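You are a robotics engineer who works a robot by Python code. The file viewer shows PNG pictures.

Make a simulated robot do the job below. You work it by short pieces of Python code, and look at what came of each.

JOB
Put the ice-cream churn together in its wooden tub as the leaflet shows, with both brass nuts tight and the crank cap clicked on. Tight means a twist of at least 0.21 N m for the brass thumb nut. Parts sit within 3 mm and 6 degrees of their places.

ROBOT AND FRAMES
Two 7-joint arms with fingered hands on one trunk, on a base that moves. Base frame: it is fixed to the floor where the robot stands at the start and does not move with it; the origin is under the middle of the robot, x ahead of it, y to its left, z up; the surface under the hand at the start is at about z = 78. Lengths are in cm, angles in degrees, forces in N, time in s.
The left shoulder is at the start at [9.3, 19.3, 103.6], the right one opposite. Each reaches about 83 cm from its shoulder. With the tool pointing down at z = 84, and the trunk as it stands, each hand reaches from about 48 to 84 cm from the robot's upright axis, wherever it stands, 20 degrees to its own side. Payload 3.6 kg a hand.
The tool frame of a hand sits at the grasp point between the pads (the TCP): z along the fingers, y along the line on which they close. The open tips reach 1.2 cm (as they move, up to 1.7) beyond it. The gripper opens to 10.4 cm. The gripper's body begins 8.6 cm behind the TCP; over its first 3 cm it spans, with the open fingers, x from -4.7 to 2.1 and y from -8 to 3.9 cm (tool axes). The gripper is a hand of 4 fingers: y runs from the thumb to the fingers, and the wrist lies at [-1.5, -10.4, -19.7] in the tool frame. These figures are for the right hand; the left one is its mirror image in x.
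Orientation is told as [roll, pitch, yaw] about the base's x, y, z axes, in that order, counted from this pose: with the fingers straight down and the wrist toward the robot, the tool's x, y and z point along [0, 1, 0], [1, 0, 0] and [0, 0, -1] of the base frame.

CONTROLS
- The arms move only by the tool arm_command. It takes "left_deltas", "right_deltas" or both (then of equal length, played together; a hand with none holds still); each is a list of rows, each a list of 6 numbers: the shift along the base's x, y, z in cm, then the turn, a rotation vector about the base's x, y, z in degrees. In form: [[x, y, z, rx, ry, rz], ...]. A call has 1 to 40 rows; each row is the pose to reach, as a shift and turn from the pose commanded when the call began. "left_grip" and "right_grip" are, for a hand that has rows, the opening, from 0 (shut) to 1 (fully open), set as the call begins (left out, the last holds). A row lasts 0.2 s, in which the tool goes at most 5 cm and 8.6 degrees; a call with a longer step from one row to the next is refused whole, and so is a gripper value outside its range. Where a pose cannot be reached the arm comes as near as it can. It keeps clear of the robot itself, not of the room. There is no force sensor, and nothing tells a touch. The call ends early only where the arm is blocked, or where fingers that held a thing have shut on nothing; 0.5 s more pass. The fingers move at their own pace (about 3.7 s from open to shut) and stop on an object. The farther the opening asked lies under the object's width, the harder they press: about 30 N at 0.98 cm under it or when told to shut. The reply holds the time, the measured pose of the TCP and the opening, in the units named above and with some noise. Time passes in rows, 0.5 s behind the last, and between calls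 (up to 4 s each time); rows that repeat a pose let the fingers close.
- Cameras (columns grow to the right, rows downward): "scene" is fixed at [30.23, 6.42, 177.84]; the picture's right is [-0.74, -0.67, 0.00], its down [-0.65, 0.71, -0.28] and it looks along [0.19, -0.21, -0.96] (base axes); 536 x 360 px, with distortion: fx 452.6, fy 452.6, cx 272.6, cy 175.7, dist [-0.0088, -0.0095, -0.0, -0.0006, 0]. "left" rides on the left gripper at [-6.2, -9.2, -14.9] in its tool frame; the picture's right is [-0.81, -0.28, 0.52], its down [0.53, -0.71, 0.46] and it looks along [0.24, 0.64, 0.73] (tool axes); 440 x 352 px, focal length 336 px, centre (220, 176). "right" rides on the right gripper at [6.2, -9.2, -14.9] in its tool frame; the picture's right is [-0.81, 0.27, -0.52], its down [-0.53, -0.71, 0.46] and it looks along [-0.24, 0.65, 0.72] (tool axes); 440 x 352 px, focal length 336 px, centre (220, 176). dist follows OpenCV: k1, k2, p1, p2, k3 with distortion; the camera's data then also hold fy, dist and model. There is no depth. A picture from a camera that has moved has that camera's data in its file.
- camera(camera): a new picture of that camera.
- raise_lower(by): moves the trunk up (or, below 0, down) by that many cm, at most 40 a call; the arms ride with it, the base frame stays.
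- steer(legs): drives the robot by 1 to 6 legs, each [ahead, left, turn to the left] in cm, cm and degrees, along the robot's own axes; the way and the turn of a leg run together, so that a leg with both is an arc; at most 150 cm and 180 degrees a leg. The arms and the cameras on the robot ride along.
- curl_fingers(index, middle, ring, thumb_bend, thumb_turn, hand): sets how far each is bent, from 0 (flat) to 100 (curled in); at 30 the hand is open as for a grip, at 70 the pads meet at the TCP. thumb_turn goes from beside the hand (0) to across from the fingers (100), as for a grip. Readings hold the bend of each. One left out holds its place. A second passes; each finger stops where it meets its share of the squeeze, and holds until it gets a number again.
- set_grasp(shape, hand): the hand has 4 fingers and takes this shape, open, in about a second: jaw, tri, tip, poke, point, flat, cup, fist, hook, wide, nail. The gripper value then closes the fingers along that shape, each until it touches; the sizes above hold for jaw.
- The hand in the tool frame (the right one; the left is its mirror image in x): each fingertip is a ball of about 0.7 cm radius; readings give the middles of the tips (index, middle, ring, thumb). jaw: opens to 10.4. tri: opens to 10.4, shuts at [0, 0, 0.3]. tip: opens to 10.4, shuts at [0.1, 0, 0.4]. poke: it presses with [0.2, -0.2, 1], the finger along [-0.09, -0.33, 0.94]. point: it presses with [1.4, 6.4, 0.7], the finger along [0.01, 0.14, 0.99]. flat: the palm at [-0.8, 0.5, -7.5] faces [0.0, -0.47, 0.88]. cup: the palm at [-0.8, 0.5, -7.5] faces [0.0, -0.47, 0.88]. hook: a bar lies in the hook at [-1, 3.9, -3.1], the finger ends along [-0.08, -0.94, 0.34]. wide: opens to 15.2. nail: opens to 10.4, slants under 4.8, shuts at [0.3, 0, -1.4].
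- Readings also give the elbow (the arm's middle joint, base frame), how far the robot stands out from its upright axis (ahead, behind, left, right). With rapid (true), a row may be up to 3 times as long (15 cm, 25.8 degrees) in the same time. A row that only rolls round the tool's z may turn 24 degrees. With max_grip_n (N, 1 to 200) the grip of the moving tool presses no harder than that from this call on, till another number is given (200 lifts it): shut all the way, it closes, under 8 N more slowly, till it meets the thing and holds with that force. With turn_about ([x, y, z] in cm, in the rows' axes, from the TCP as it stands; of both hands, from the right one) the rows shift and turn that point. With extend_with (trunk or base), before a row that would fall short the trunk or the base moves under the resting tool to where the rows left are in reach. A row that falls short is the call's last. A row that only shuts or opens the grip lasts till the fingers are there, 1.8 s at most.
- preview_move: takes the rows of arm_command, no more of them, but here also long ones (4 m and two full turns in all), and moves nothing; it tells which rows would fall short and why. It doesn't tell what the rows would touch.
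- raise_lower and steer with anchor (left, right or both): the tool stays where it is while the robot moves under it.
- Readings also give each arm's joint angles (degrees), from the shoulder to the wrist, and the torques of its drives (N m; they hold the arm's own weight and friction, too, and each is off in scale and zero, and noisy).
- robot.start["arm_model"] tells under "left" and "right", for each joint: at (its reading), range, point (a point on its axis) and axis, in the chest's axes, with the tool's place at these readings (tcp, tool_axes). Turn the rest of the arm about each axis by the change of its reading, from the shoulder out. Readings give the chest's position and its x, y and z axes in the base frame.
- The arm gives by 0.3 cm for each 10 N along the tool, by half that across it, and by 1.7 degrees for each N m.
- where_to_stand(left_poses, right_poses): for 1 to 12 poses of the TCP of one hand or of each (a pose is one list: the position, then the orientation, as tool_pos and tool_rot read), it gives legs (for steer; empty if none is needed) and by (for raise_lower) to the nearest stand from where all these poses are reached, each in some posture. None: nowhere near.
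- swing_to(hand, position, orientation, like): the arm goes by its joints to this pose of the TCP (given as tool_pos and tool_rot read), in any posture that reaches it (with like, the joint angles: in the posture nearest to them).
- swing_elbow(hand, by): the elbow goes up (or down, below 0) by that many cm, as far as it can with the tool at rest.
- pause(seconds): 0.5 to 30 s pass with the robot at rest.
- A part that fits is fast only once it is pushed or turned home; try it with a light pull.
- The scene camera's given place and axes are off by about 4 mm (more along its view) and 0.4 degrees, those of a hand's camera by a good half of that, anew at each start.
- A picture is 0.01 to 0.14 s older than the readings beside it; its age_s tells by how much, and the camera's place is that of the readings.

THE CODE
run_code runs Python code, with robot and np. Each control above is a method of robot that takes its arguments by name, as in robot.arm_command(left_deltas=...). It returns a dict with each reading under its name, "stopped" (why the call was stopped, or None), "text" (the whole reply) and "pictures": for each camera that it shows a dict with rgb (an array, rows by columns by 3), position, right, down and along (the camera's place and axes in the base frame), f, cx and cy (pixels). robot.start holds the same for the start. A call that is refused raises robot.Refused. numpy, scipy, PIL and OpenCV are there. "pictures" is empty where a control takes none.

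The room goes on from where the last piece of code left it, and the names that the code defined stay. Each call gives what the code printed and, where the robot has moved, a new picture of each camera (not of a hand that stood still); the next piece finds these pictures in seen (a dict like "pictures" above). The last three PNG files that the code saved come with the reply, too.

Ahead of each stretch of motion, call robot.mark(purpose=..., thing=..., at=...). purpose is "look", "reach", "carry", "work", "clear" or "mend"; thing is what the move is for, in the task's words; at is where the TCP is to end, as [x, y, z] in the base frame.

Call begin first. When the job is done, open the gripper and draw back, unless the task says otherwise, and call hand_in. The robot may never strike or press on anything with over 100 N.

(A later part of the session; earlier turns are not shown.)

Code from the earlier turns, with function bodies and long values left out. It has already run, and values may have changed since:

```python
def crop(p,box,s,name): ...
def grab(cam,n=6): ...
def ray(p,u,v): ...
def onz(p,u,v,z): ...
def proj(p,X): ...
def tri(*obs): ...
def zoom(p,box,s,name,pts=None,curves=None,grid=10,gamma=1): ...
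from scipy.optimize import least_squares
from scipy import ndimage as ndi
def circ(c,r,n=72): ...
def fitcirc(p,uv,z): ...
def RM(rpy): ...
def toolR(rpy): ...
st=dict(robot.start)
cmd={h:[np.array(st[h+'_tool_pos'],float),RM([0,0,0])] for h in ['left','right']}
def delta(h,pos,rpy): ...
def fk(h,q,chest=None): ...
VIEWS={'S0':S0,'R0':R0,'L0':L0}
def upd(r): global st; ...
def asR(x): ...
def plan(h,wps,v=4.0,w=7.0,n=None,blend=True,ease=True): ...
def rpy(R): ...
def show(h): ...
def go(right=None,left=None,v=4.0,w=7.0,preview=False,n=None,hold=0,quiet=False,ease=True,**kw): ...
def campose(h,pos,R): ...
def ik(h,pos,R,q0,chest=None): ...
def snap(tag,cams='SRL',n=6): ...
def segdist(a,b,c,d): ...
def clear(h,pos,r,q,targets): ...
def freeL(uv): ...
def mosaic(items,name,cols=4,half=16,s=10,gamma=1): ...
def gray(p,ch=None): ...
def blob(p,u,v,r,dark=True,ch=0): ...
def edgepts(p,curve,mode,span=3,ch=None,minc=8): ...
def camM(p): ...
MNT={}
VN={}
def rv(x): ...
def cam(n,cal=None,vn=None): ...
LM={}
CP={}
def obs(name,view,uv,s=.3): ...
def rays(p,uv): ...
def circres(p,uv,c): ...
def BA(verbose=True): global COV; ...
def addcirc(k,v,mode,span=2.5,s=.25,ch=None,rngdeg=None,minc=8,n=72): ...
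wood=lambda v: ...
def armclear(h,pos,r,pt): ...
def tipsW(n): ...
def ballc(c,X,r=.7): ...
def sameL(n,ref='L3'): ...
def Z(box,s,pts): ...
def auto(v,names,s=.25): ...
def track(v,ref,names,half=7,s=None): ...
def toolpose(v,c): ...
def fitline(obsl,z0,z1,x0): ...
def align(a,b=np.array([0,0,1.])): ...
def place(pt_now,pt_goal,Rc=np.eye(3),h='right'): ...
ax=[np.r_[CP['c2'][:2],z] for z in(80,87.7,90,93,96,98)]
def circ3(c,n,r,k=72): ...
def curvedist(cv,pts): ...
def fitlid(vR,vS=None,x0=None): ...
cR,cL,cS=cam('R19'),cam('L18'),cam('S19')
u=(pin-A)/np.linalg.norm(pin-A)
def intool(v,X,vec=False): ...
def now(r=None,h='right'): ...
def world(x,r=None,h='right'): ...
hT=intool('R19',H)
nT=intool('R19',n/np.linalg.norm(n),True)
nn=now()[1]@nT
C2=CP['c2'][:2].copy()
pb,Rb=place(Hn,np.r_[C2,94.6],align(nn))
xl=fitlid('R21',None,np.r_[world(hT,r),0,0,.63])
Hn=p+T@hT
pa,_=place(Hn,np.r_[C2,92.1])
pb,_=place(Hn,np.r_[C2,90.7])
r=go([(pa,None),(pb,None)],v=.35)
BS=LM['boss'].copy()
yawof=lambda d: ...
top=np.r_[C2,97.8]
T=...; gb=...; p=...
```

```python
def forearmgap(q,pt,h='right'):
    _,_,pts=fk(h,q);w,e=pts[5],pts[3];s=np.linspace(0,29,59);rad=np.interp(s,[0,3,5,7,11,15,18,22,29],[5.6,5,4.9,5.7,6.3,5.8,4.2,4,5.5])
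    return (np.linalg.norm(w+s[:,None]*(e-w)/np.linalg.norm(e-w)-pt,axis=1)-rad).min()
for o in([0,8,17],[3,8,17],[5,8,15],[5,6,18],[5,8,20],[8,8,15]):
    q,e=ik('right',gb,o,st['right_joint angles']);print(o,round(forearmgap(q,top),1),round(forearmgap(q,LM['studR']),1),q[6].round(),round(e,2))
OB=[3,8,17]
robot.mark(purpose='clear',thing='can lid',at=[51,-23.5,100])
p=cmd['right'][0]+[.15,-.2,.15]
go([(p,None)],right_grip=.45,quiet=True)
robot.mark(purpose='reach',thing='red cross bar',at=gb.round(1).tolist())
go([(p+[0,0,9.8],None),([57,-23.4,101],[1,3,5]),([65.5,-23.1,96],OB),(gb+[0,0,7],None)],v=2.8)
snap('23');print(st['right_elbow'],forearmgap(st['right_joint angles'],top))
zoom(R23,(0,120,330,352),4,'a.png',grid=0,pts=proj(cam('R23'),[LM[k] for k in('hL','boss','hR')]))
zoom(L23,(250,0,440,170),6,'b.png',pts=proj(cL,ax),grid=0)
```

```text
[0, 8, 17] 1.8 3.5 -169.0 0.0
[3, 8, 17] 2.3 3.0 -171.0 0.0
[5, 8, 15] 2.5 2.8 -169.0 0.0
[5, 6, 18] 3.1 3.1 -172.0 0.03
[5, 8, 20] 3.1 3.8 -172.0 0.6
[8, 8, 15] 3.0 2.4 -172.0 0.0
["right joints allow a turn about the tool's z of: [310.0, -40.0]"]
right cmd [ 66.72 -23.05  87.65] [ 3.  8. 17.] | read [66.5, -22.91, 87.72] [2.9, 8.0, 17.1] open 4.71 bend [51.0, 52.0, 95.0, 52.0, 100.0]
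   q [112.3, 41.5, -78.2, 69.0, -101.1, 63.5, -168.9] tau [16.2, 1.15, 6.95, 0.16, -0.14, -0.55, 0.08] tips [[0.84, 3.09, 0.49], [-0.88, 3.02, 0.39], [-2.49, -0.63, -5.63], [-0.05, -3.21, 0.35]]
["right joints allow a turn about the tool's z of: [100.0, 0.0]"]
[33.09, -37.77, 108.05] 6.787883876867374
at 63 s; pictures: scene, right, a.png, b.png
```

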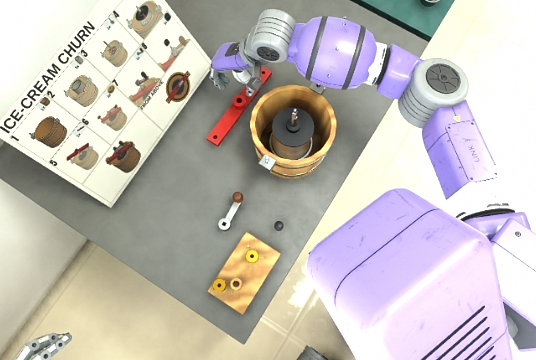

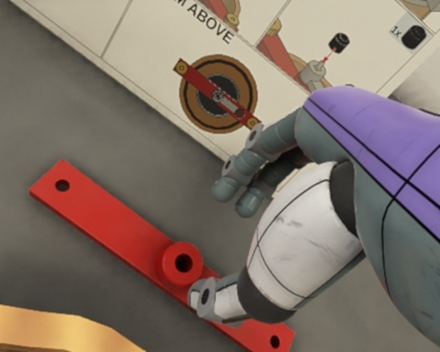

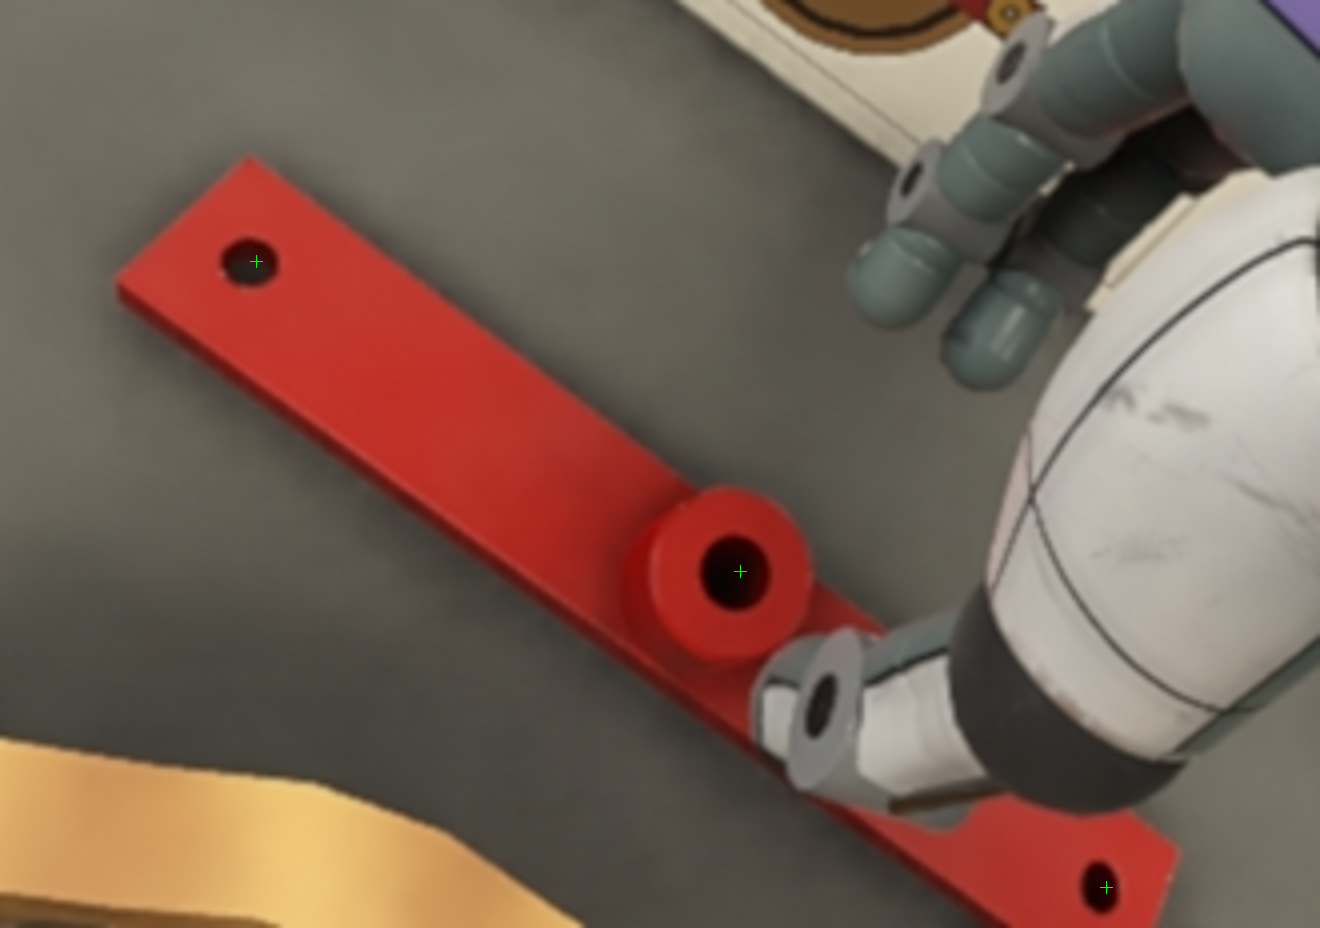

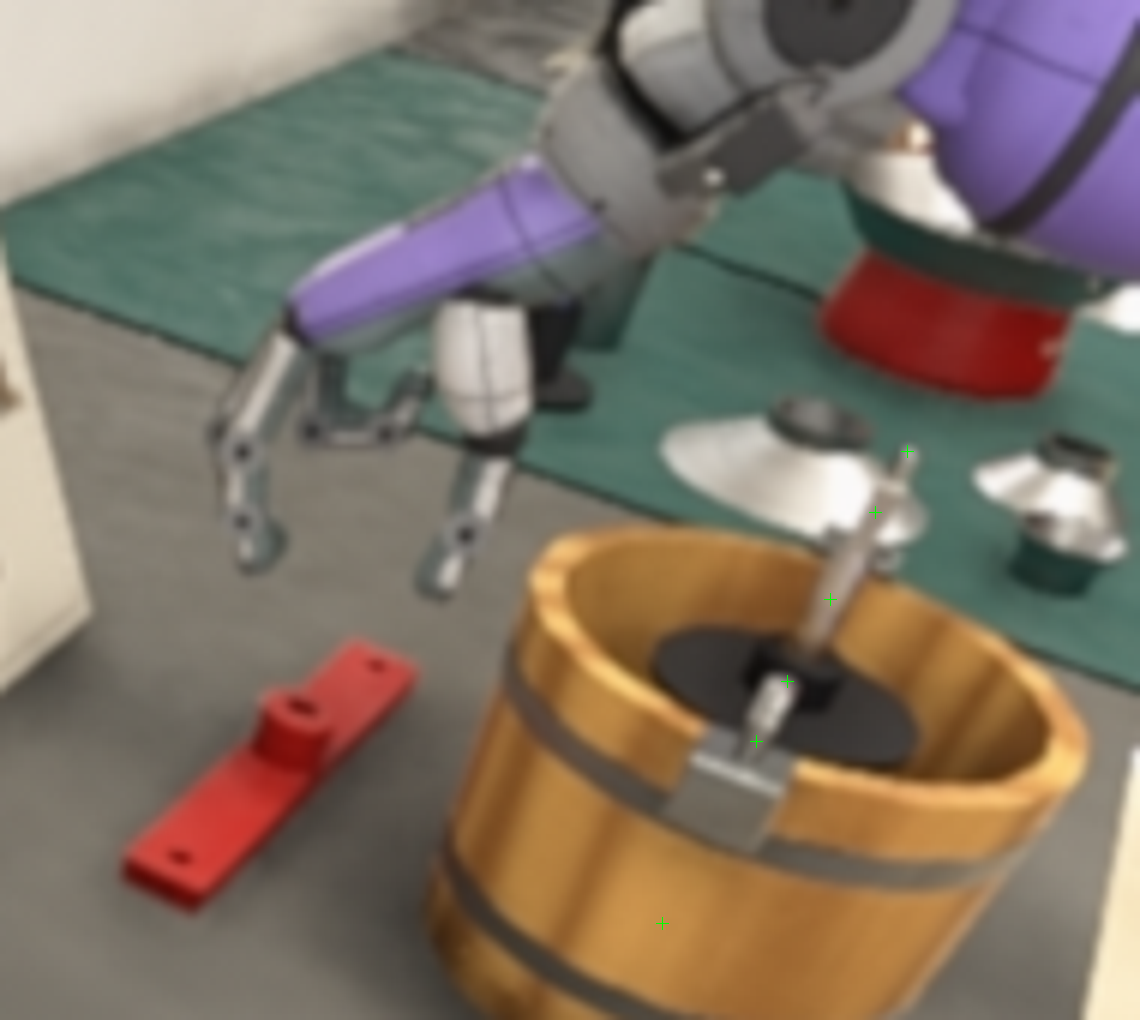

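```python
auto('R23',['hL','boss','hR'],s=.3);track('L23','L18',['hL','boss','hub','nut2','b1','b3','b4','lugA','lfR'])
BA(['boss','hL','hR','studL','studR','ring'])
BS=LM['boss'].copy();err=cam('R23')['tool'][0]-cmd['right'][0];print(err)
gb=np.r_[BS[:2],80.3]-toolR(OB)@[-.1,.15,.35]-err*[1,1,0];print(gb)
zoom(S23,(260,90,325,160),14,'c.png',gamma=.7,curves=[proj(cam('S23'),circ(np.r_[CP['ring'][:2],89.4],4.41))],pts=proj(cam('S23'),[np.r_[CP['ring'][:2],z] for z in(91,94.7,96.8,97.8)]),grid=5)
r=go([(gb,None)],preview=True)
if r['text'].startswith('every'):
    go([(gb,None)],v=1.5)
    print(forearmgap(st['right_joint angles'],top))
    go([(None,None)],right_grip=0.0,max_grip_n=16)
    snap('24')
    zoom(R24,(0,100,360,352),3,'a.png',grid=0,pts=proj(cam('R24'),[LM[k] for k in('hL','boss','hR')]))
    zoom(L24,(250,0,440,170),6,'b.png',pts=proj(cL,ax+[LM[k] for k in('hL','boss','hR')]),grid=0)
```

```text
R23 hL [-1.64  0.37]; R23 boss [-1.49  0.47]; R23 hR [-1.63  0.05]; 
hL [-0.07 -0.2 ]; boss [ 0.09 -0.57]; hub [ 0.04 -0.02]; nut2 [0.1  0.04]; b1 [0.12 0.1 ]; b3 [0.3  0.06]; b4 [ 0.01 -0.16]; lugA [0.37 0.2 ]; lfR [-0.22 -0.46]; 
cost 149.3 n 1427
S [-0.02 -0.03  0.02 -0.1   0.44 -0.09] +- [0.21 0.21 0.13 0.11 0.12 0.07]
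R [ 0.29  0.09  0.13 -0.06 -0.02 -0.08] +- [0.08 0.09 0.1  0.07 0.07 0.07]
L [-0.22  0.02 -0.21 -0.24  0.02  0.11] +- [0.11 0.1  0.11 0.09 0.09 0.09]
hL [ 65.1  -13.14  79.26] +- [0.1  0.09 0.11] {'S1': [0.0, -0.1], 'R0': [-0.1, -0.0], 'R1': [-0.0, 0.1], 'R2': [0.1, -0.0], 'L3': [-0.1, -0.1], 'R6': [-0.0, -0.1], 'L6': [0.0, -0.0], 'R8': [0.1, 0.0], 'L8': [0.0, 0.1], 'R12': [-0.1, -0.0], 'L12': [0.1, -0.0], 'R16': [-0.1, 0.0], 'R18': [-0.0, -0.1], 'L18': [0.0, -0.0], 'R19': [-0.0, -0.0], 'R21': [-0.0, 0.0], 'R23': [0.1, -0.0], 'L23': [0.1, 0.0]}
hR [ 68.13 -32.95  79.27] +- [0.11 0.1  0.11] {'S1': [0.0, 0.1], 'R0': [0.1, -0.1], 'R1': [0.2, 0.0], 'L3': [-0.6, 0.9], 'R23': [0.1, 0.1]}
boss [ 66.62 -23.05  81.33] +- [0.1  0.09 0.12] {'S1': [0.0, -0.0], 'R0': [-0.0, 0.0], 'R1': [-0.0, -0.0], 'L3': [0.2, -0.0], 'L6': [0.0, -0.0], 'L8': [0.0, -0.0], 'R12': [0.0, -0.0], 'L12': [0.0, 0.0], 'L18': [0.0, -0.0], 'R23': [-0.0, -0.1], 'L23': [0.0, 0.4]}
studL [ 49.42 -13.89  94.01] +- [0.09 0.08 0.11] {'R0': [0.3, 0.1], 'R1': [-0.2, -0.2], 'L3': [0.5, -1.1], 'R6': [-0.1, 0.0], 'R8': [0.1, 0.1], 'R18': [0.2, -0.3]}
studR [ 52.81 -33.65  94.02] +- [0.1  0.09 0.11] {'S4': [0.1, 0.1], 'L3': [0.4, -1.2], 'R6': [-0.0, 0.0], 'R8': [-0.3, -0.2], 'R12': [-0.1, 0.0]}
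ring [ 51.11 -23.76  80.48   4.75] +- [0.1  0.09 0.16 0.02] {'S1': (53, 0.12), 'R0': (53, 0.1), 'R1': (50, 0.06), 'R6': (24, 0.09)}
[-0.19  0.08  0.13]
[ 66.7  -23.07  80.67]
2 rows: every row is in reach
right cmd [ 66.7  -23.07  80.67] [ 3.  8. 17.] | read [66.63, -22.92, 80.78] [3.1, 8.0, 17.1] open 4.71 bend [51.0, 52.0, 95.0, 52.0, 100.0]
   q [105.6, 39.8, -79.3, 65.3, -103.1, 55.9, -170.4] tau [17.01, 1.72, 6.8, 0.8, -0.09, -0.54, -0.04] tips [[0.84, 3.09, 0.49], [-0.88, 3.02, 0.39], [-2.49, -0.63, -5.63], [-0.05, -3.21, 0.35]]
["right joints allow a turn about the tool's z of: [100.0, 0.0]"]
2.321742538458139
right cmd [ 66.7  -23.07  80.67] [ 3.  8. 17.] | read [66.6, -22.9, 80.77] [2.9, 8.0, 17.0] open 2.07 bend [64.0, 63.0, 99.0, 59.0, 100.0]
   q [105.6, 39.9, -79.3, 65.5, -103.1, 55.8, -170.4] tau [17.04, 1.64, 6.82, 0.63, -0.1, -0.54, -0.02] tips [[0.92, 1.44, 0.42], [-0.84, 1.58, 0.41], [-2.5, -0.68, -6.17], [0.0, -2.24, 0.3]]
["right joints allow a turn about the tool's z of: [100.0, 0.0]"]
at 66 s; pictures: scene, right, c.png, a.png, b.png
```

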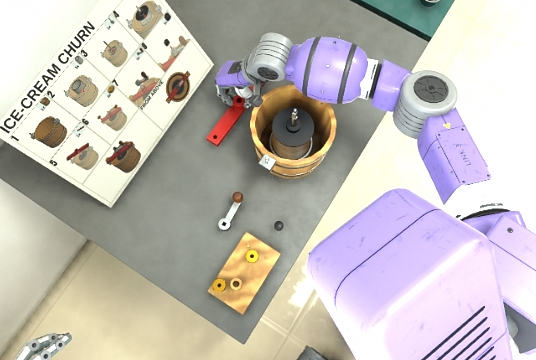

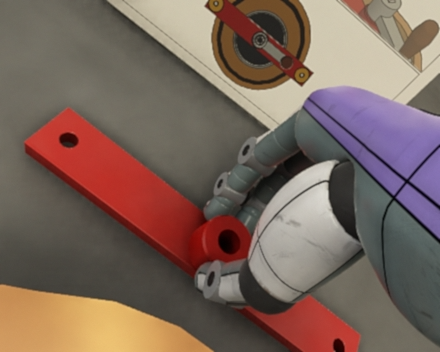

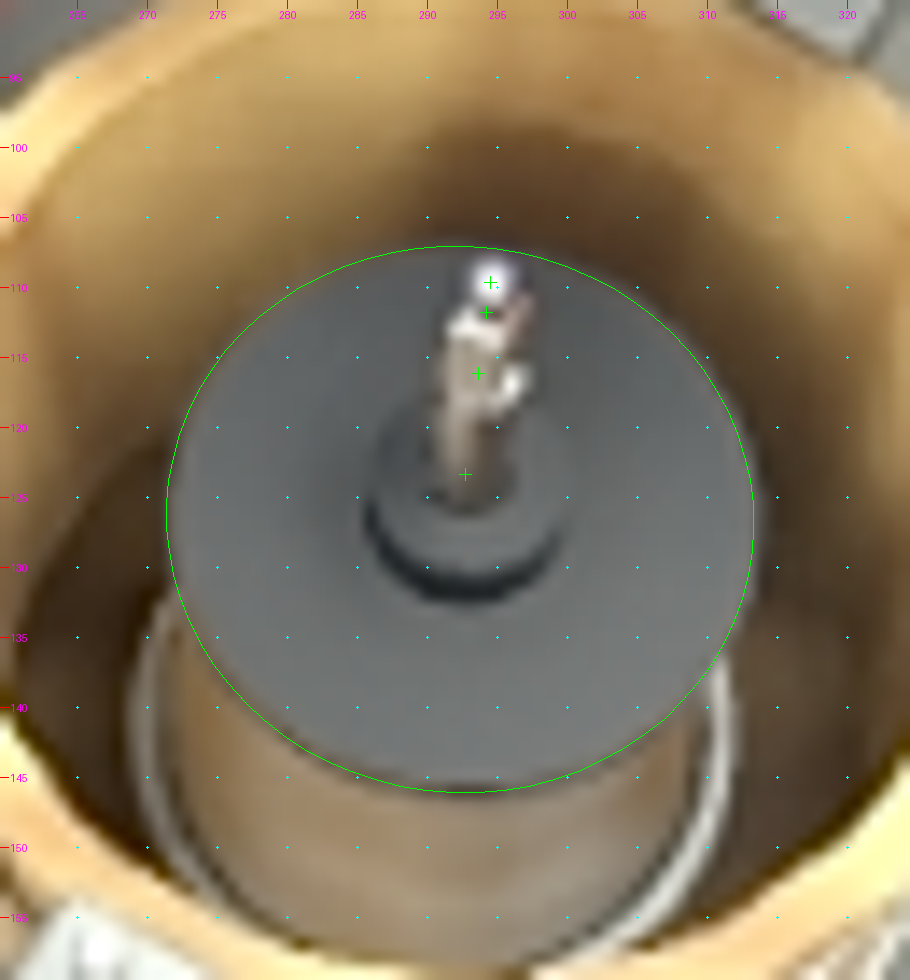

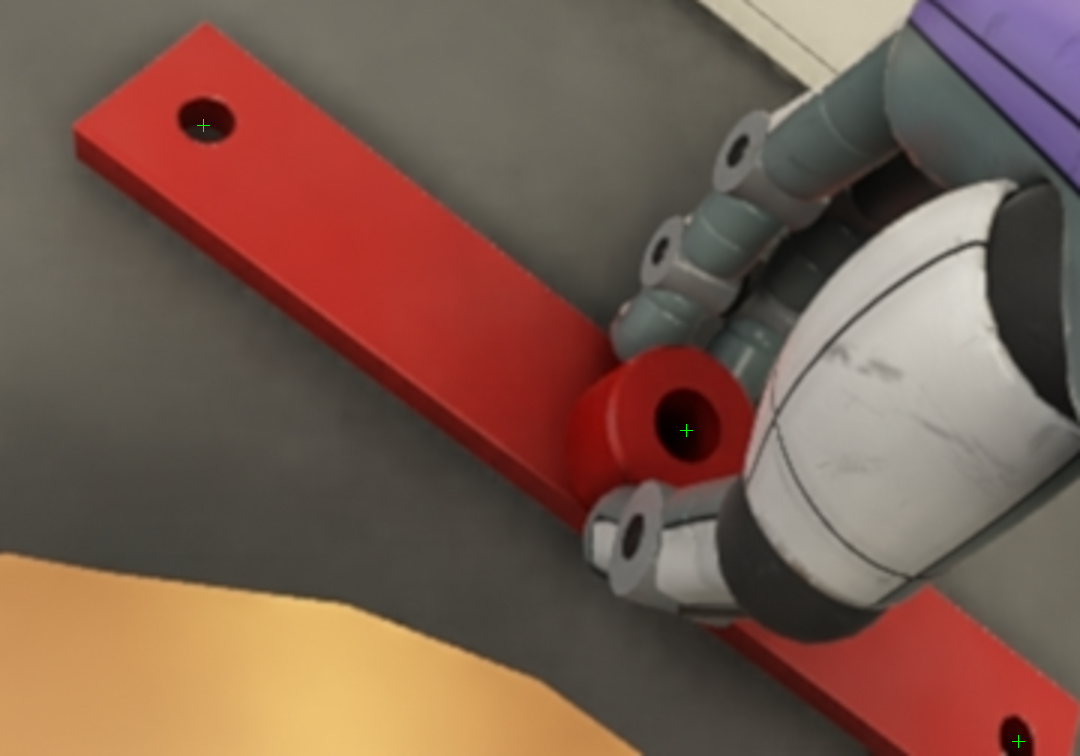

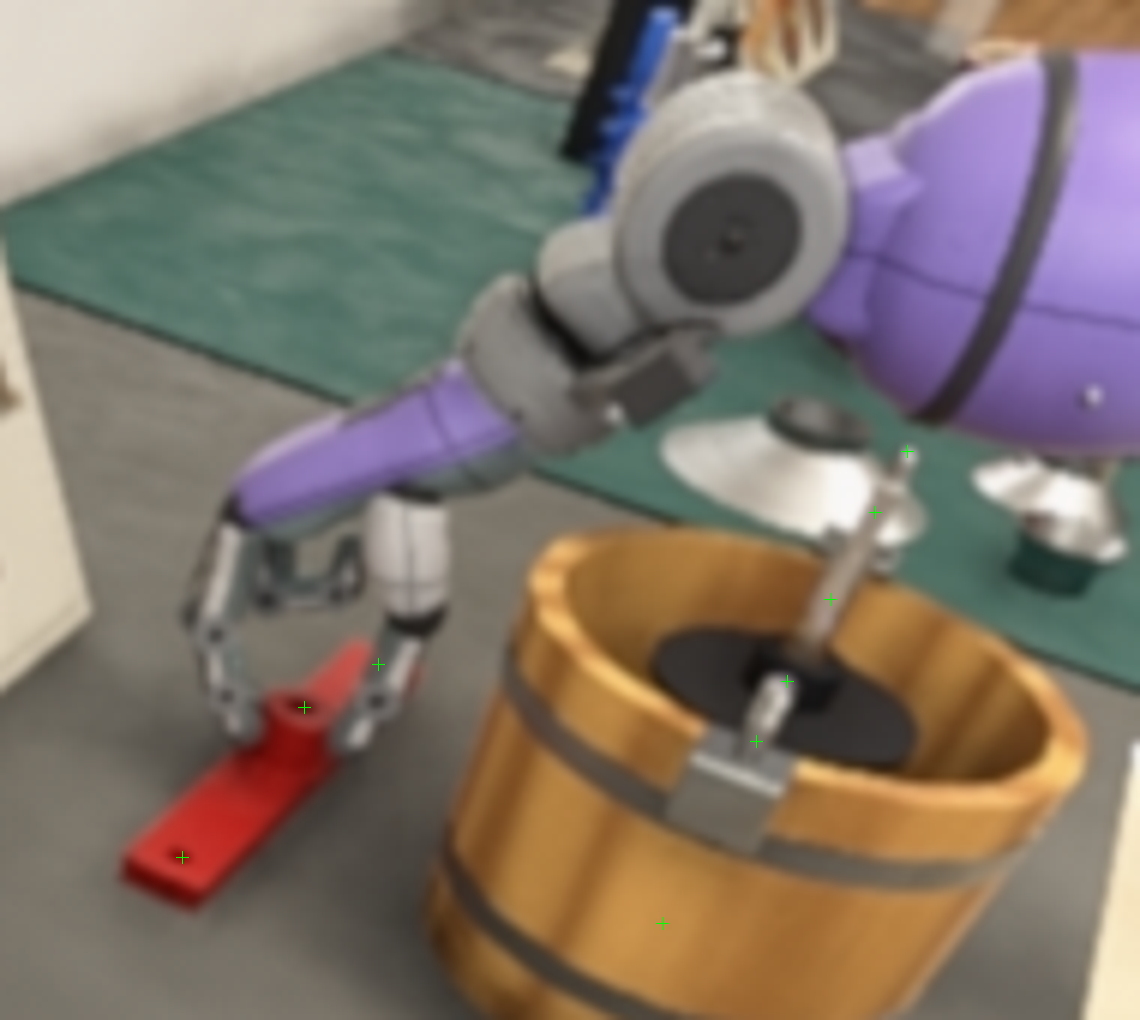

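```python
TC=CP['ring'][:2].copy()
robot.mark(purpose='carry',thing='red cross bar',at=[51.2,-23.8,94.1])
wp=[(gb+[0,0,13],None),([60,-23.4,102],None),(np.r_[TC+[.1,0],102.2],[3,8,18])]
go(wp,v=2.6)
snap('25')
p,T=cam('R25')['tool'];barT={k:intool('R24',LM[k]) for k in('hL','boss','hR')};bw={k:p+T@x for k,x in barT.items()};print(bw)
zoom(R25,(0,100,360,352),3,'a.png',grid=0,pts=proj(cam('R25'),list(bw.values())+[LM['studL'],LM['studR']]))
zoom(L25,(340,20,440,140),8,'b.png',pts=proj(cam('L23'),list(bw.values())),grid=0)
zoom(S25,(245,45,345,175),8,'c.png',pts=proj(cam('S25'),list(bw.values())),grid=0)
```

```text
right cmd [ 51.21 -23.76 102.2 ] [ 3.  8. 18.] | read [51.31, -23.65, 102.14] [2.9, 8.0, 17.9] open 1.92 bend [64.0, 63.0, 100.0, 59.0, 100.0]
   q [126.3, 63.9, -72.8, 108.7, -92.6, 82.3, -151.4] tau [12.67, -0.83, 8.41, -1.33, -0.13, -0.57, 0.0] tips [[0.92, 1.44, 0.42], [-0.97, 1.63, 0.44], [-2.48, -0.4, -6.51], [0.06, -2.02, 0.29]]
["right joints allow a turn about the tool's z of: [150.0, -10.0]"]
{'hL': array([ 49.57, -13.99, 100.57]), 'boss': array([ 51.24, -23.87, 102.64]), 'hR': array([ 52.89, -33.76, 100.58])}
at 70 s; pictures: scene, right, a.png, b.png, c.png
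```

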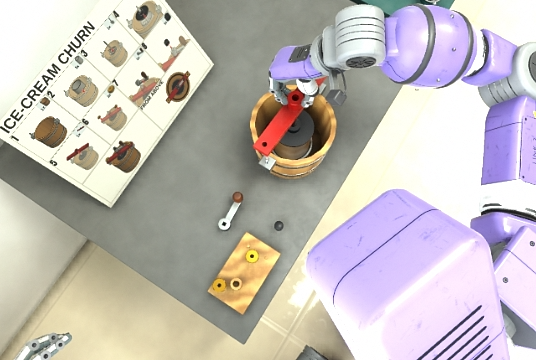

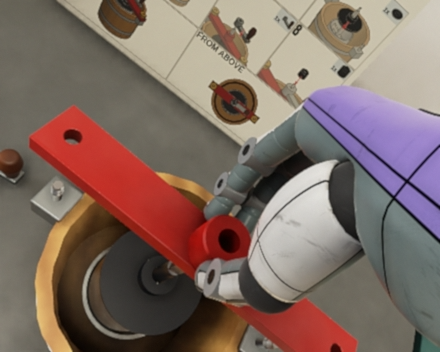

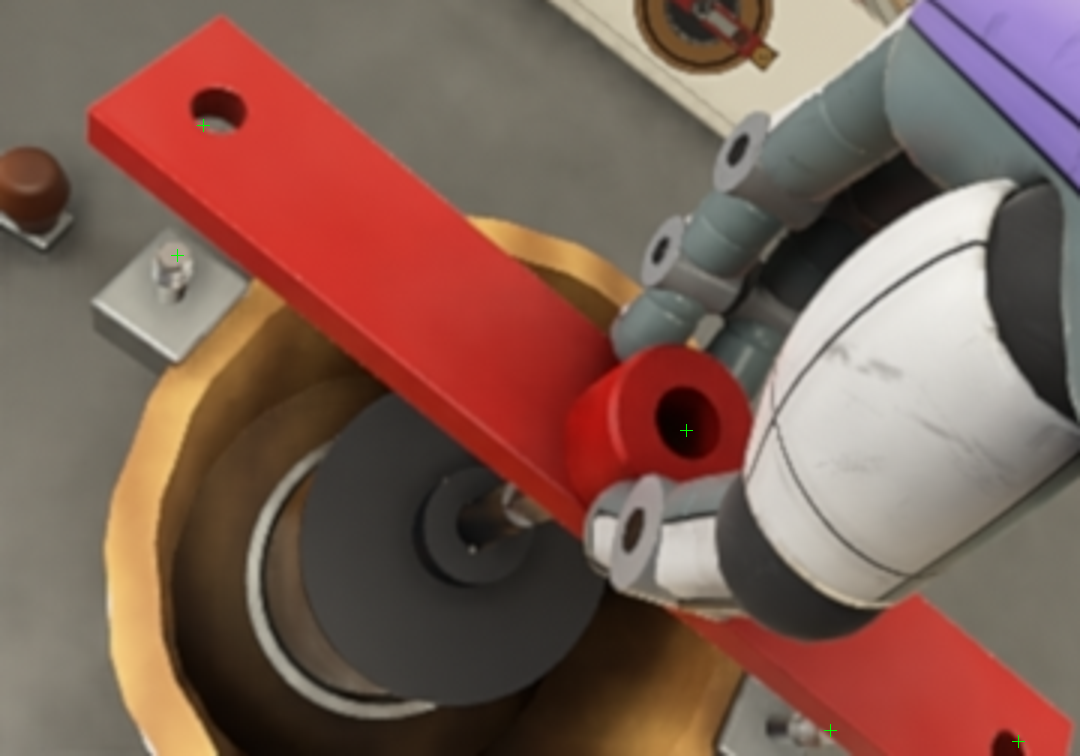

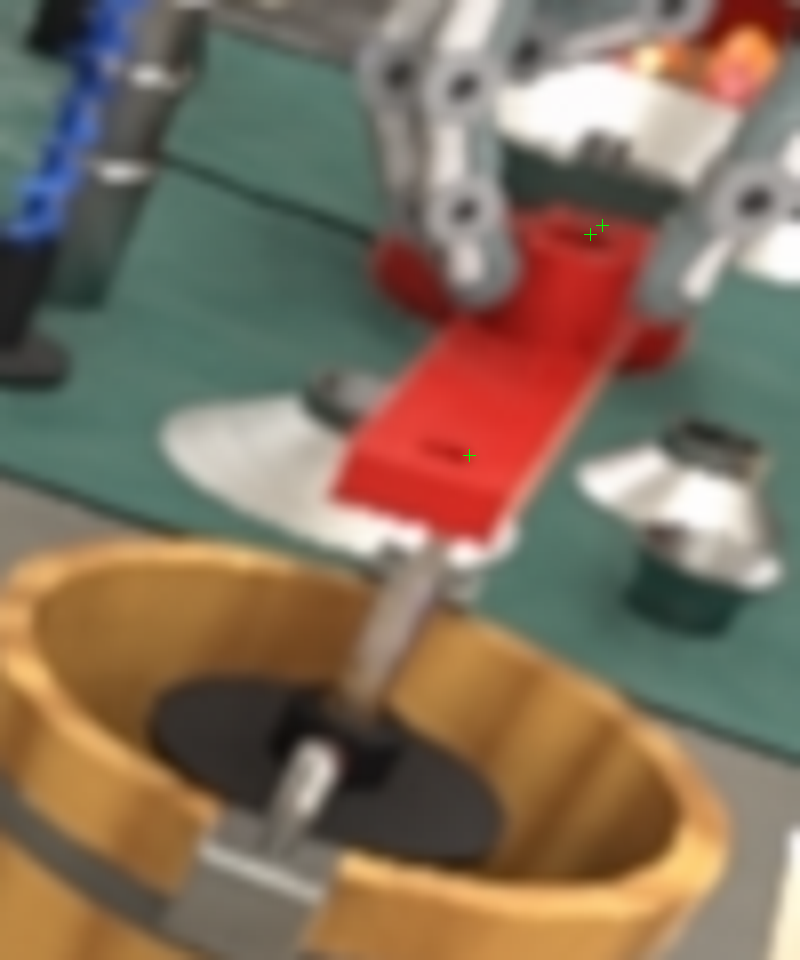

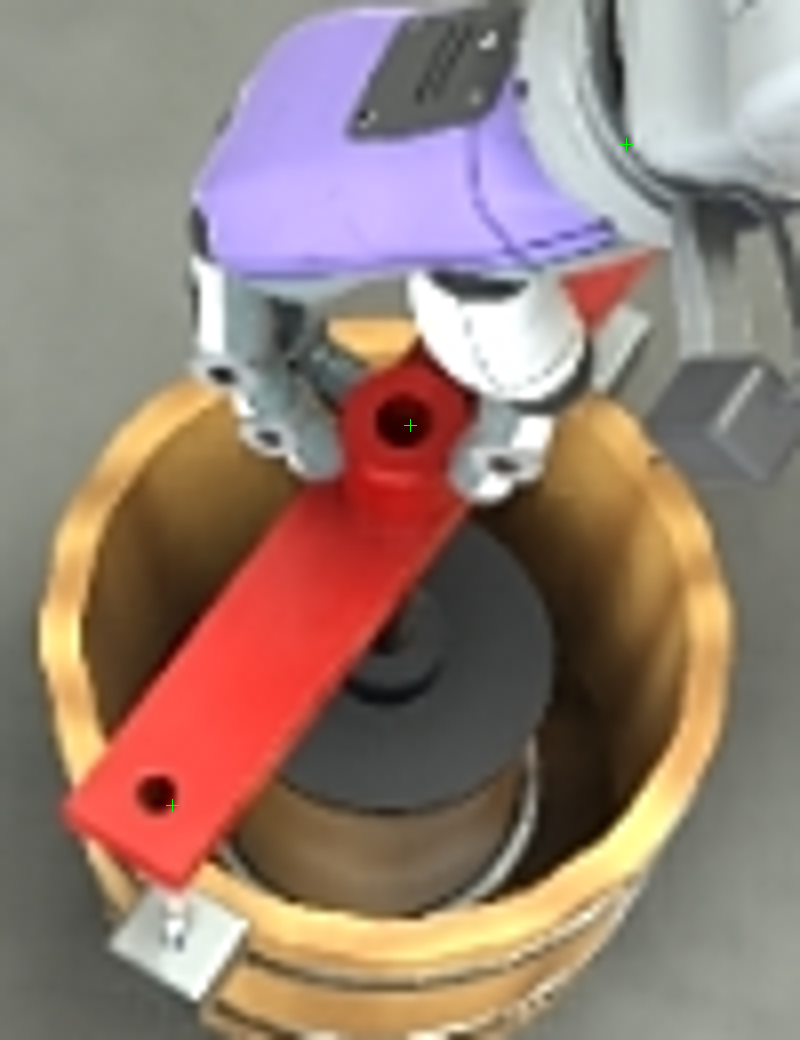

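```python
c23=cam('R23');o0=(LM['hL']+LM['hR'])/2;Rb0=RM([0,0,yawof(LM['hL']-LM['hR'])])
BM={k:Rb0.T@(LM[k]-o0) for k in('hL','hR','boss')}
for k,xy in dict(cLF=(249,155),cLN=(116,280),cRN=(1181,852)).items(): BM[k]=Rb0.T@(onz(c23,*Z((0,120),4,[xy])[0],o0[2])-o0)
print(BM)
def redch(v):
    a=VIEWS[v]['rgb'].astype(float);return a[...,0]-1.3*a[...,1]
def seg(a,b,n=14): return np.linspace(a,b,n)
def linepts(v,P3,ch,span=4):
    c=cam(v);uv=proj(c,P3);t=uv[-1]-uv[0];n=np.array([t[1],-t[0]])/np.linalg.norm(t);s=np.arange(-span,span+.01,.1);out=[];gs=ndi.spline_filter(ch)
    for x in uv:
        if not(3<x[0]<ch.shape[1]-4 and 3<x[1]<ch.shape[0]-4):continue
        z=ndi.map_coordinates(gs,[x[1]+s*n[1],x[0]+s*n[0]],order=3,prefilter=False,mode='mirror');f=abs(np.gradient(ndi.gaussian_filter1d(z,4,mode='nearest')));k=f.argmax()
        if 1<k<len(s)-2: out.append(x+s[k]*n)
    return np.array(out)
def holec(v,X,n,r,span=4):
    c=cam(v);cv=proj(c,circ3(X,n,r,36));d=np.zeros(2)
    for it in range(3):
        e=edgepts(VIEWS[v],cv+d,'up',span if it==0 else 2.5,ch=redch(v),minc=5)
        s=least_squares(lambda y:curvedist((cv-cv.mean(0))*y[2]+cv.mean(0)+y[:2],e),np.r_[d,1],loss='soft_l1',f_scale=.3);d=s.x[:2]
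    return proj(c,X)+d,s.x[2]*r
def fitpose(M,ob,x0,prior=None):
    def f(x):
        R=RM(x[3:]);return np.concatenate([(proj(cam(v),x[:3]+R@M[k])-np.array(uv))/s for v,k,uv,s in ob]+([] if prior is None else [(x-x0)/np.array(prior)]))
    s=least_squares(f,x0);print('pose',s.x,'+-',np.sqrt(np.diag(np.linalg.pinv(s.jac.T@s.jac))),'res',s.fun.round(1));return s.x
print([holec('R23',LM[k],np.array([0,0,1.]),r) for k,r in(('hL',.42),('boss',.62))])
ob=[]
for k,xy,r in(('hL',(218,109),.42),('boss',(688,422),.62)):
    X=onz(cam('R25'),*Z((0,100),3,[xy])[0],bw[k][2]);uv,rr=holec('R25',X,np.array([0,0,1.]),r);print(k,uv,rr);ob.append(('R25',k,uv,.4))
for k,xy in dict(cLF=(222,15),cLN=(87,113),cRN=(1073,725)).items(): ob.append(('R25',k,Z((0,100),3,[xy])[0],.8))
for k,xy,r in(('hL',(157,795),4),('boss',(405,421),5)): ob.append(('S25',k,blob(S25,*Z((245,45),8,[xy])[0],r),.3))
ob.append(('L23','hL',Z((340,20),8,[(446,451)])[0],.6));ob.append(('L23','boss',Z((340,20),8,[(583,236)])[0],.7))
xb=fitpose(BM,ob,np.r_[bw['boss']-[0,0,2],0,0,9])
print(LM['studL'],LM['studR'],yawof(LM['studL']-LM['studR']),blob(R25,*proj(cam('R25'),LM['studL']),8,dark=False),proj(cam('R25'),LM['studL']))
print('pin',onz(cam('S23'),*blob(S23,294.5,109.5,2.8,dark=False),97.8))
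zoom(R22,(10,120,80,200),12,'a.png',curves=[proj(cam('R22'),circ(np.r_[LM['studL'][:2],z],rr)) for z,rr in((94,.3),(91.5,.3))])
```

```text
{'hL': array([-0.  , 10.02, -0.  ]), 'hR': array([ -0.  , -10.02,   0.  ]), 'boss': array([ 0.01, -0.  ,  2.06]), 'cLF': array([ 1.59, 11.41,  0.  ]), 'cLN': array([-1.59, 11.37,  0.  ]), 'cRN': array([  1.59, -11.44,   0.  ])}
[(array([ 61.8 , 185.19]), np.float64(0.43032973349227854)), (array([183.33, 262.7 ]), np.float64(0.5961945332617832))]
hL [ 72.4  136.44] 0.4537175522182936
boss [228.73 240.31] 0.6012645569965207
pose [ 51.26 -23.84 100.5    0.21   3.92   7.34] +- [0.02 0.01 0.03 0.21 0.77 0.15] res [ 0.1  0.1  0.3  0.4 -0.5  0.2  0.3 -0.6  0.2 -0.2 -0.4  0.9  0.   0.5  0.2 -0.2 -0.4 -0.1]
[ 49.42 -13.89  94.01] [ 52.81 -33.65  94.02] 9.749524939969792 (58.11089456670922, 186.36380133225413) [ 58.63 184.7 ]
pin [ 51.07 -23.71  97.8 ]
at 70 s; pictures: a.png
```

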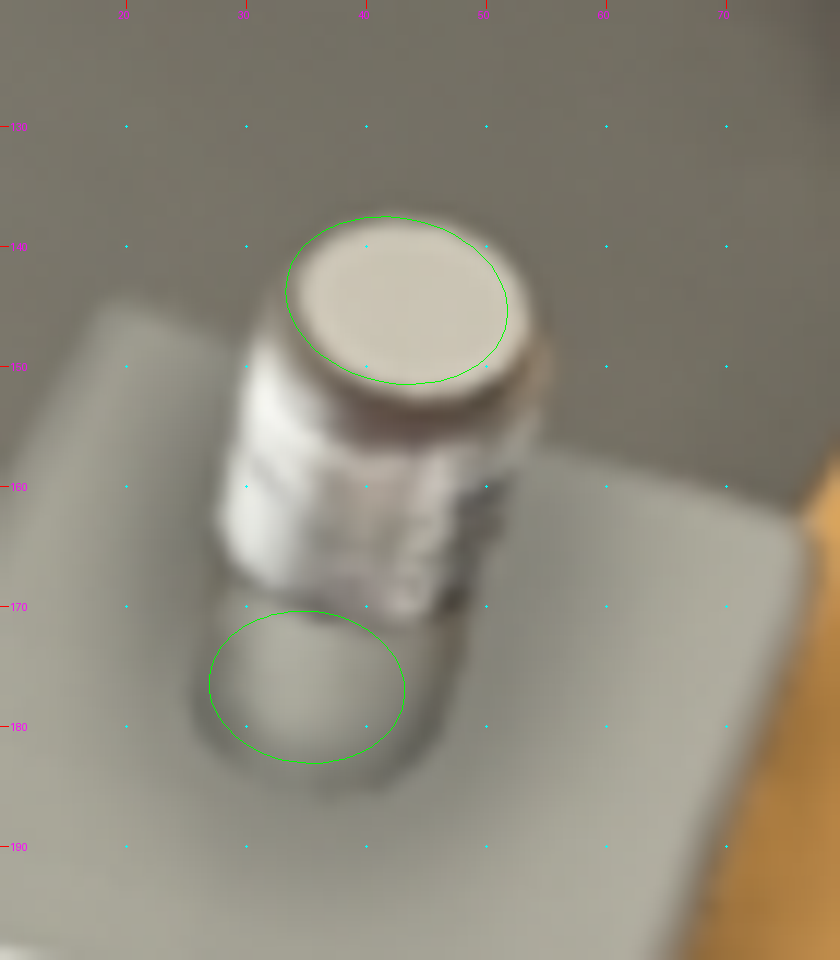

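```python
def hold(v,x):
    p,T=cam(v)['tool'];return T.T@(x[:3]-p),T.T@RM(x[3:])
def partnow(hd,r=None):
    p,T=now(r);return p+T@hd[0],T@hd[1]
def aim(hd,pos,R,r=None,cur=None):
    X,Rn=cur or partnow(hd,r);return place(X,pos,asR(R)@Rn.T)
HB=hold('R25',xb);TC=(LM['studL'][:2]+LM['studR'][:2])/2;YB=9.75
pa,Ra=aim(HB,np.r_[TC+[-.02,.03],99.6],[0,0,YB],cur=(xb[:3],RM(xb[3:])))
r=go([(pa,Ra)],v=.6,w=2.5);X,Rn=partnow(HB,r);print(X,rpy(Rn))
pa,_=place(X,np.r_[TC+[-.02,.03],99.1])
r=go([(pa,None),(pa-[0,0,3.3],None)],v=.6)
snap('26');X,Rn=partnow(HB,r);print(X,rpy(Rn))
bw={k:X+Rn@m for k,m in BM.items()}
zoom(R26,(0,80,380,352),3,'a.png',grid=0,pts=proj(cam('R26'),list(bw.values())+[LM['studL'],LM['studR']]))
zoom(L26,(340,40,440,140),8,'b.png',pts=proj(cam('L23'),list(bw.values())),grid=0)
zoom(S26,(245,55,345,175),8,'c.png',pts=proj(cam('S25'),list(bw.values())),grid=0)
```

```text
right cmd [ 50.92 -23.68 101.29] [ 2.06  4.18 20.32] | read [50.97, -23.66, 101.28] [1.9, 4.1, 20.5] open 1.92 bend [64.0, 63.0, 100.0, 59.0, 100.0]
   q [124.2, 67.3, -72.3, 113.1, -94.3, 77.4, -153.0] tau [11.87, 0.37, 8.14, -1.15, -0.25, -0.73, 0.09] tips [[0.92, 1.44, 0.42], [-0.97, 1.63, 0.44], [-2.48, -0.4, -6.51], [0.06, -2.02, 0.29]]
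["right joints allow a turn about the tool's z of: [180.0, -10.0]"]
[ 51.07 -23.77  99.68] [ 0.03 -0.04 10.05]
right cmd [ 50.95 -23.65  97.41] [ 2.06  4.18 20.32] | read [50.99, -23.42, 97.41] [2.2, 4.2, 20.3] open 1.92 bend [64.0, 63.0, 100.0, 59.0, 100.0]
   q [119.4, 68.5, -73.9, 115.1, -98.2, 72.5, -152.1] tau [11.71, 0.75, 8.51, -0.25, -0.32, -0.83, 0.03] tips [[0.92, 1.44, 0.42], [-0.97, 1.63, 0.44], [-2.48, -0.4, -6.51], [0.06, -2.02, 0.29]]
["right joints allow a turn about the tool's z of: [310.0, -10.0]"]
[ 51.18 -23.53  95.85] [0.12 0.01 9.88]
at 73 s; pictures: scene, right, a.png, b.png, c.png
```

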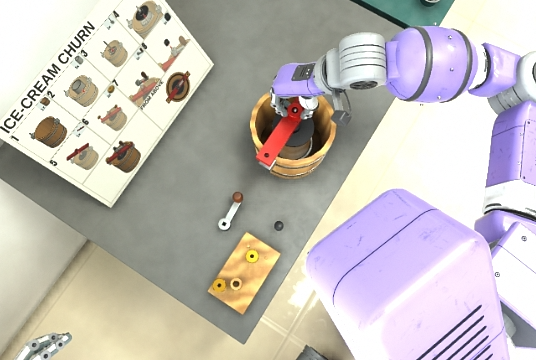

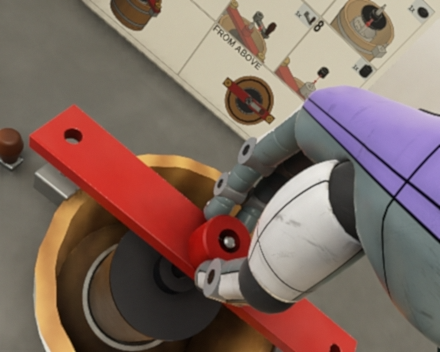

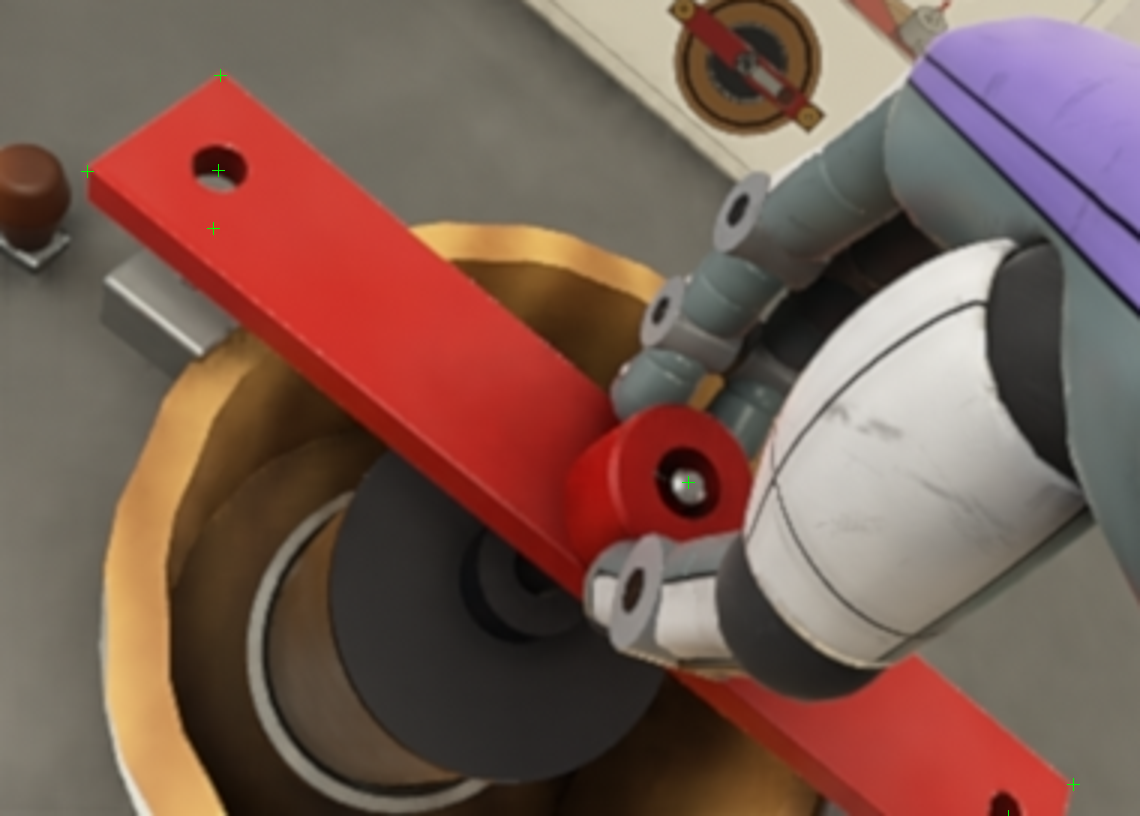

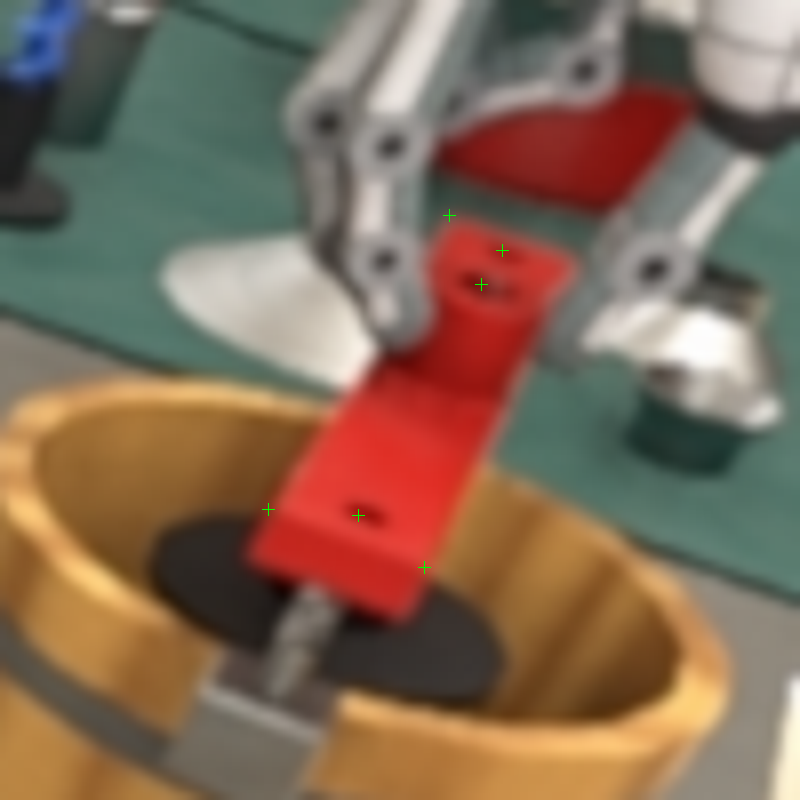

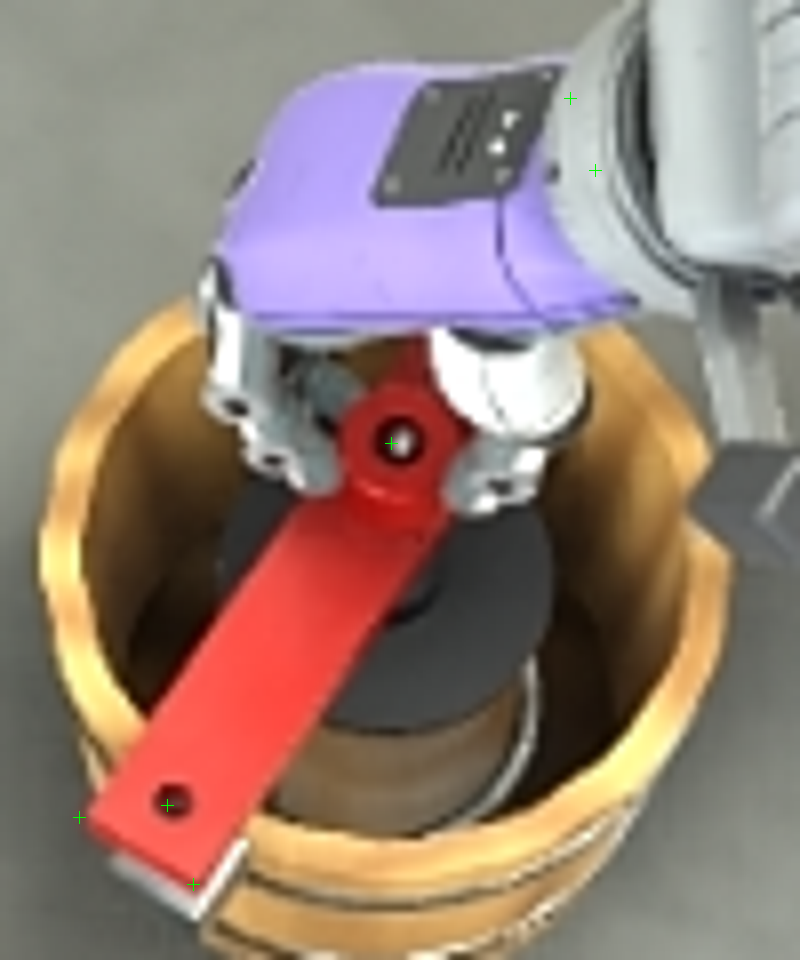

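```python
track('L26','L18',['hub','nut2','b1','b3','b4','lfR']);addcirc('ring','R26','ridge',3,ch=2,s=.4,rngdeg=[(65,200)]);BA([]);print(VN['R26'])
def fitpose(M,ob,x0,prior=None,free=None,sig=.09):
    base={v:cam(v) for v,*_ in ob}
    def f(x):
        R=RM(x[3:6]);return np.concatenate([(proj(base[v],x[:3]+R@M[k]-(x[6:] if v==free else 0))-np.array(uv))/s for v,k,uv,s in ob]+[x[6:]/sig]+([] if prior is None else [(x[:6]-x0)/np.array(prior)]))
    s=least_squares(f,np.r_[x0,0,0,0]);print('pose',s.x,'+-',np.sqrt(np.diag(np.linalg.pinv(s.jac.T@s.jac)))[:6],'res',s.fun.round(1));return s.x[:6]
ob=[('R26','hL',holec('R26',bw['hL'],np.array([0,0,1.]),.45)[0],.4),('R26','boss',holec('R26',bw['boss'],np.array([0,0,1.]),.6,2.5)[0],.4)]
for k,xy in dict(cLF=(223,75),cLN=(88,172),cRN=(1070,786)).items(): ob.append(('R26',k,Z((0,80),3,[xy])[0],.8))
ob+=[('S26','hL',holec('S26',bw['hL']+[-.1,-.15,0],np.array([0,0,1.]),.45,1.8)[0],.2),('S26','boss',holec('S26',bw['boss']+[-.1,-.15,0],np.array([0,0,1.]),.6,1.8)[0],.2)]
for k,xy in dict(hL=(364,514),hR=(505,256),boss=(488,287)).items(): ob.append(('L26',k,Z((340,40),8,[xy])[0],.5))
xb=fitpose(BM,ob,np.r_[X,0,0,YB],free='R26');print(TC)
```

```text
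hub [ 0.03 -0.05]; nut2 [0.11 0.11]; b1 [0.16 0.18]; b3 [0.3  0.19]; b4 [-0.06 -0.2 ]; lfR [-0.03 -0.03]; 
cost 164.3 n 1475
S [ 0.01  0.03  0.11 -0.11  0.45 -0.09] +- [0.2  0.21 0.13 0.11 0.12 0.07]
R [ 0.34  0.02  0.19 -0.09 -0.02 -0.08] +- [0.08 0.08 0.1  0.07 0.07 0.06]
L [-0.19 -0.05 -0.16 -0.23  0.04  0.11] +- [0.11 0.1  0.1  0.09 0.09 0.09]
[-0.04 -0.09 -0.01 -0.1   0.04 -0.  ]
pose [ 50.96 -23.65  95.78  -0.23   1.3    9.6   -0.13  -0.12   0.05] +- [0.03 0.03 0.05 0.18 0.73 0.14] res [-0.1 -0.4 -0.1  2.2 -0.4  0.   0.7 -1.9  0.3 -1.1  0.9  0.6 -2.  -1.  -0.3  1.6  1.4 -0.9 -0.5  0.1 -1.5 -1.3  0.5]
[ 51.12 -23.77]
at 73 s; pictures: none, as the robot has not moved
```

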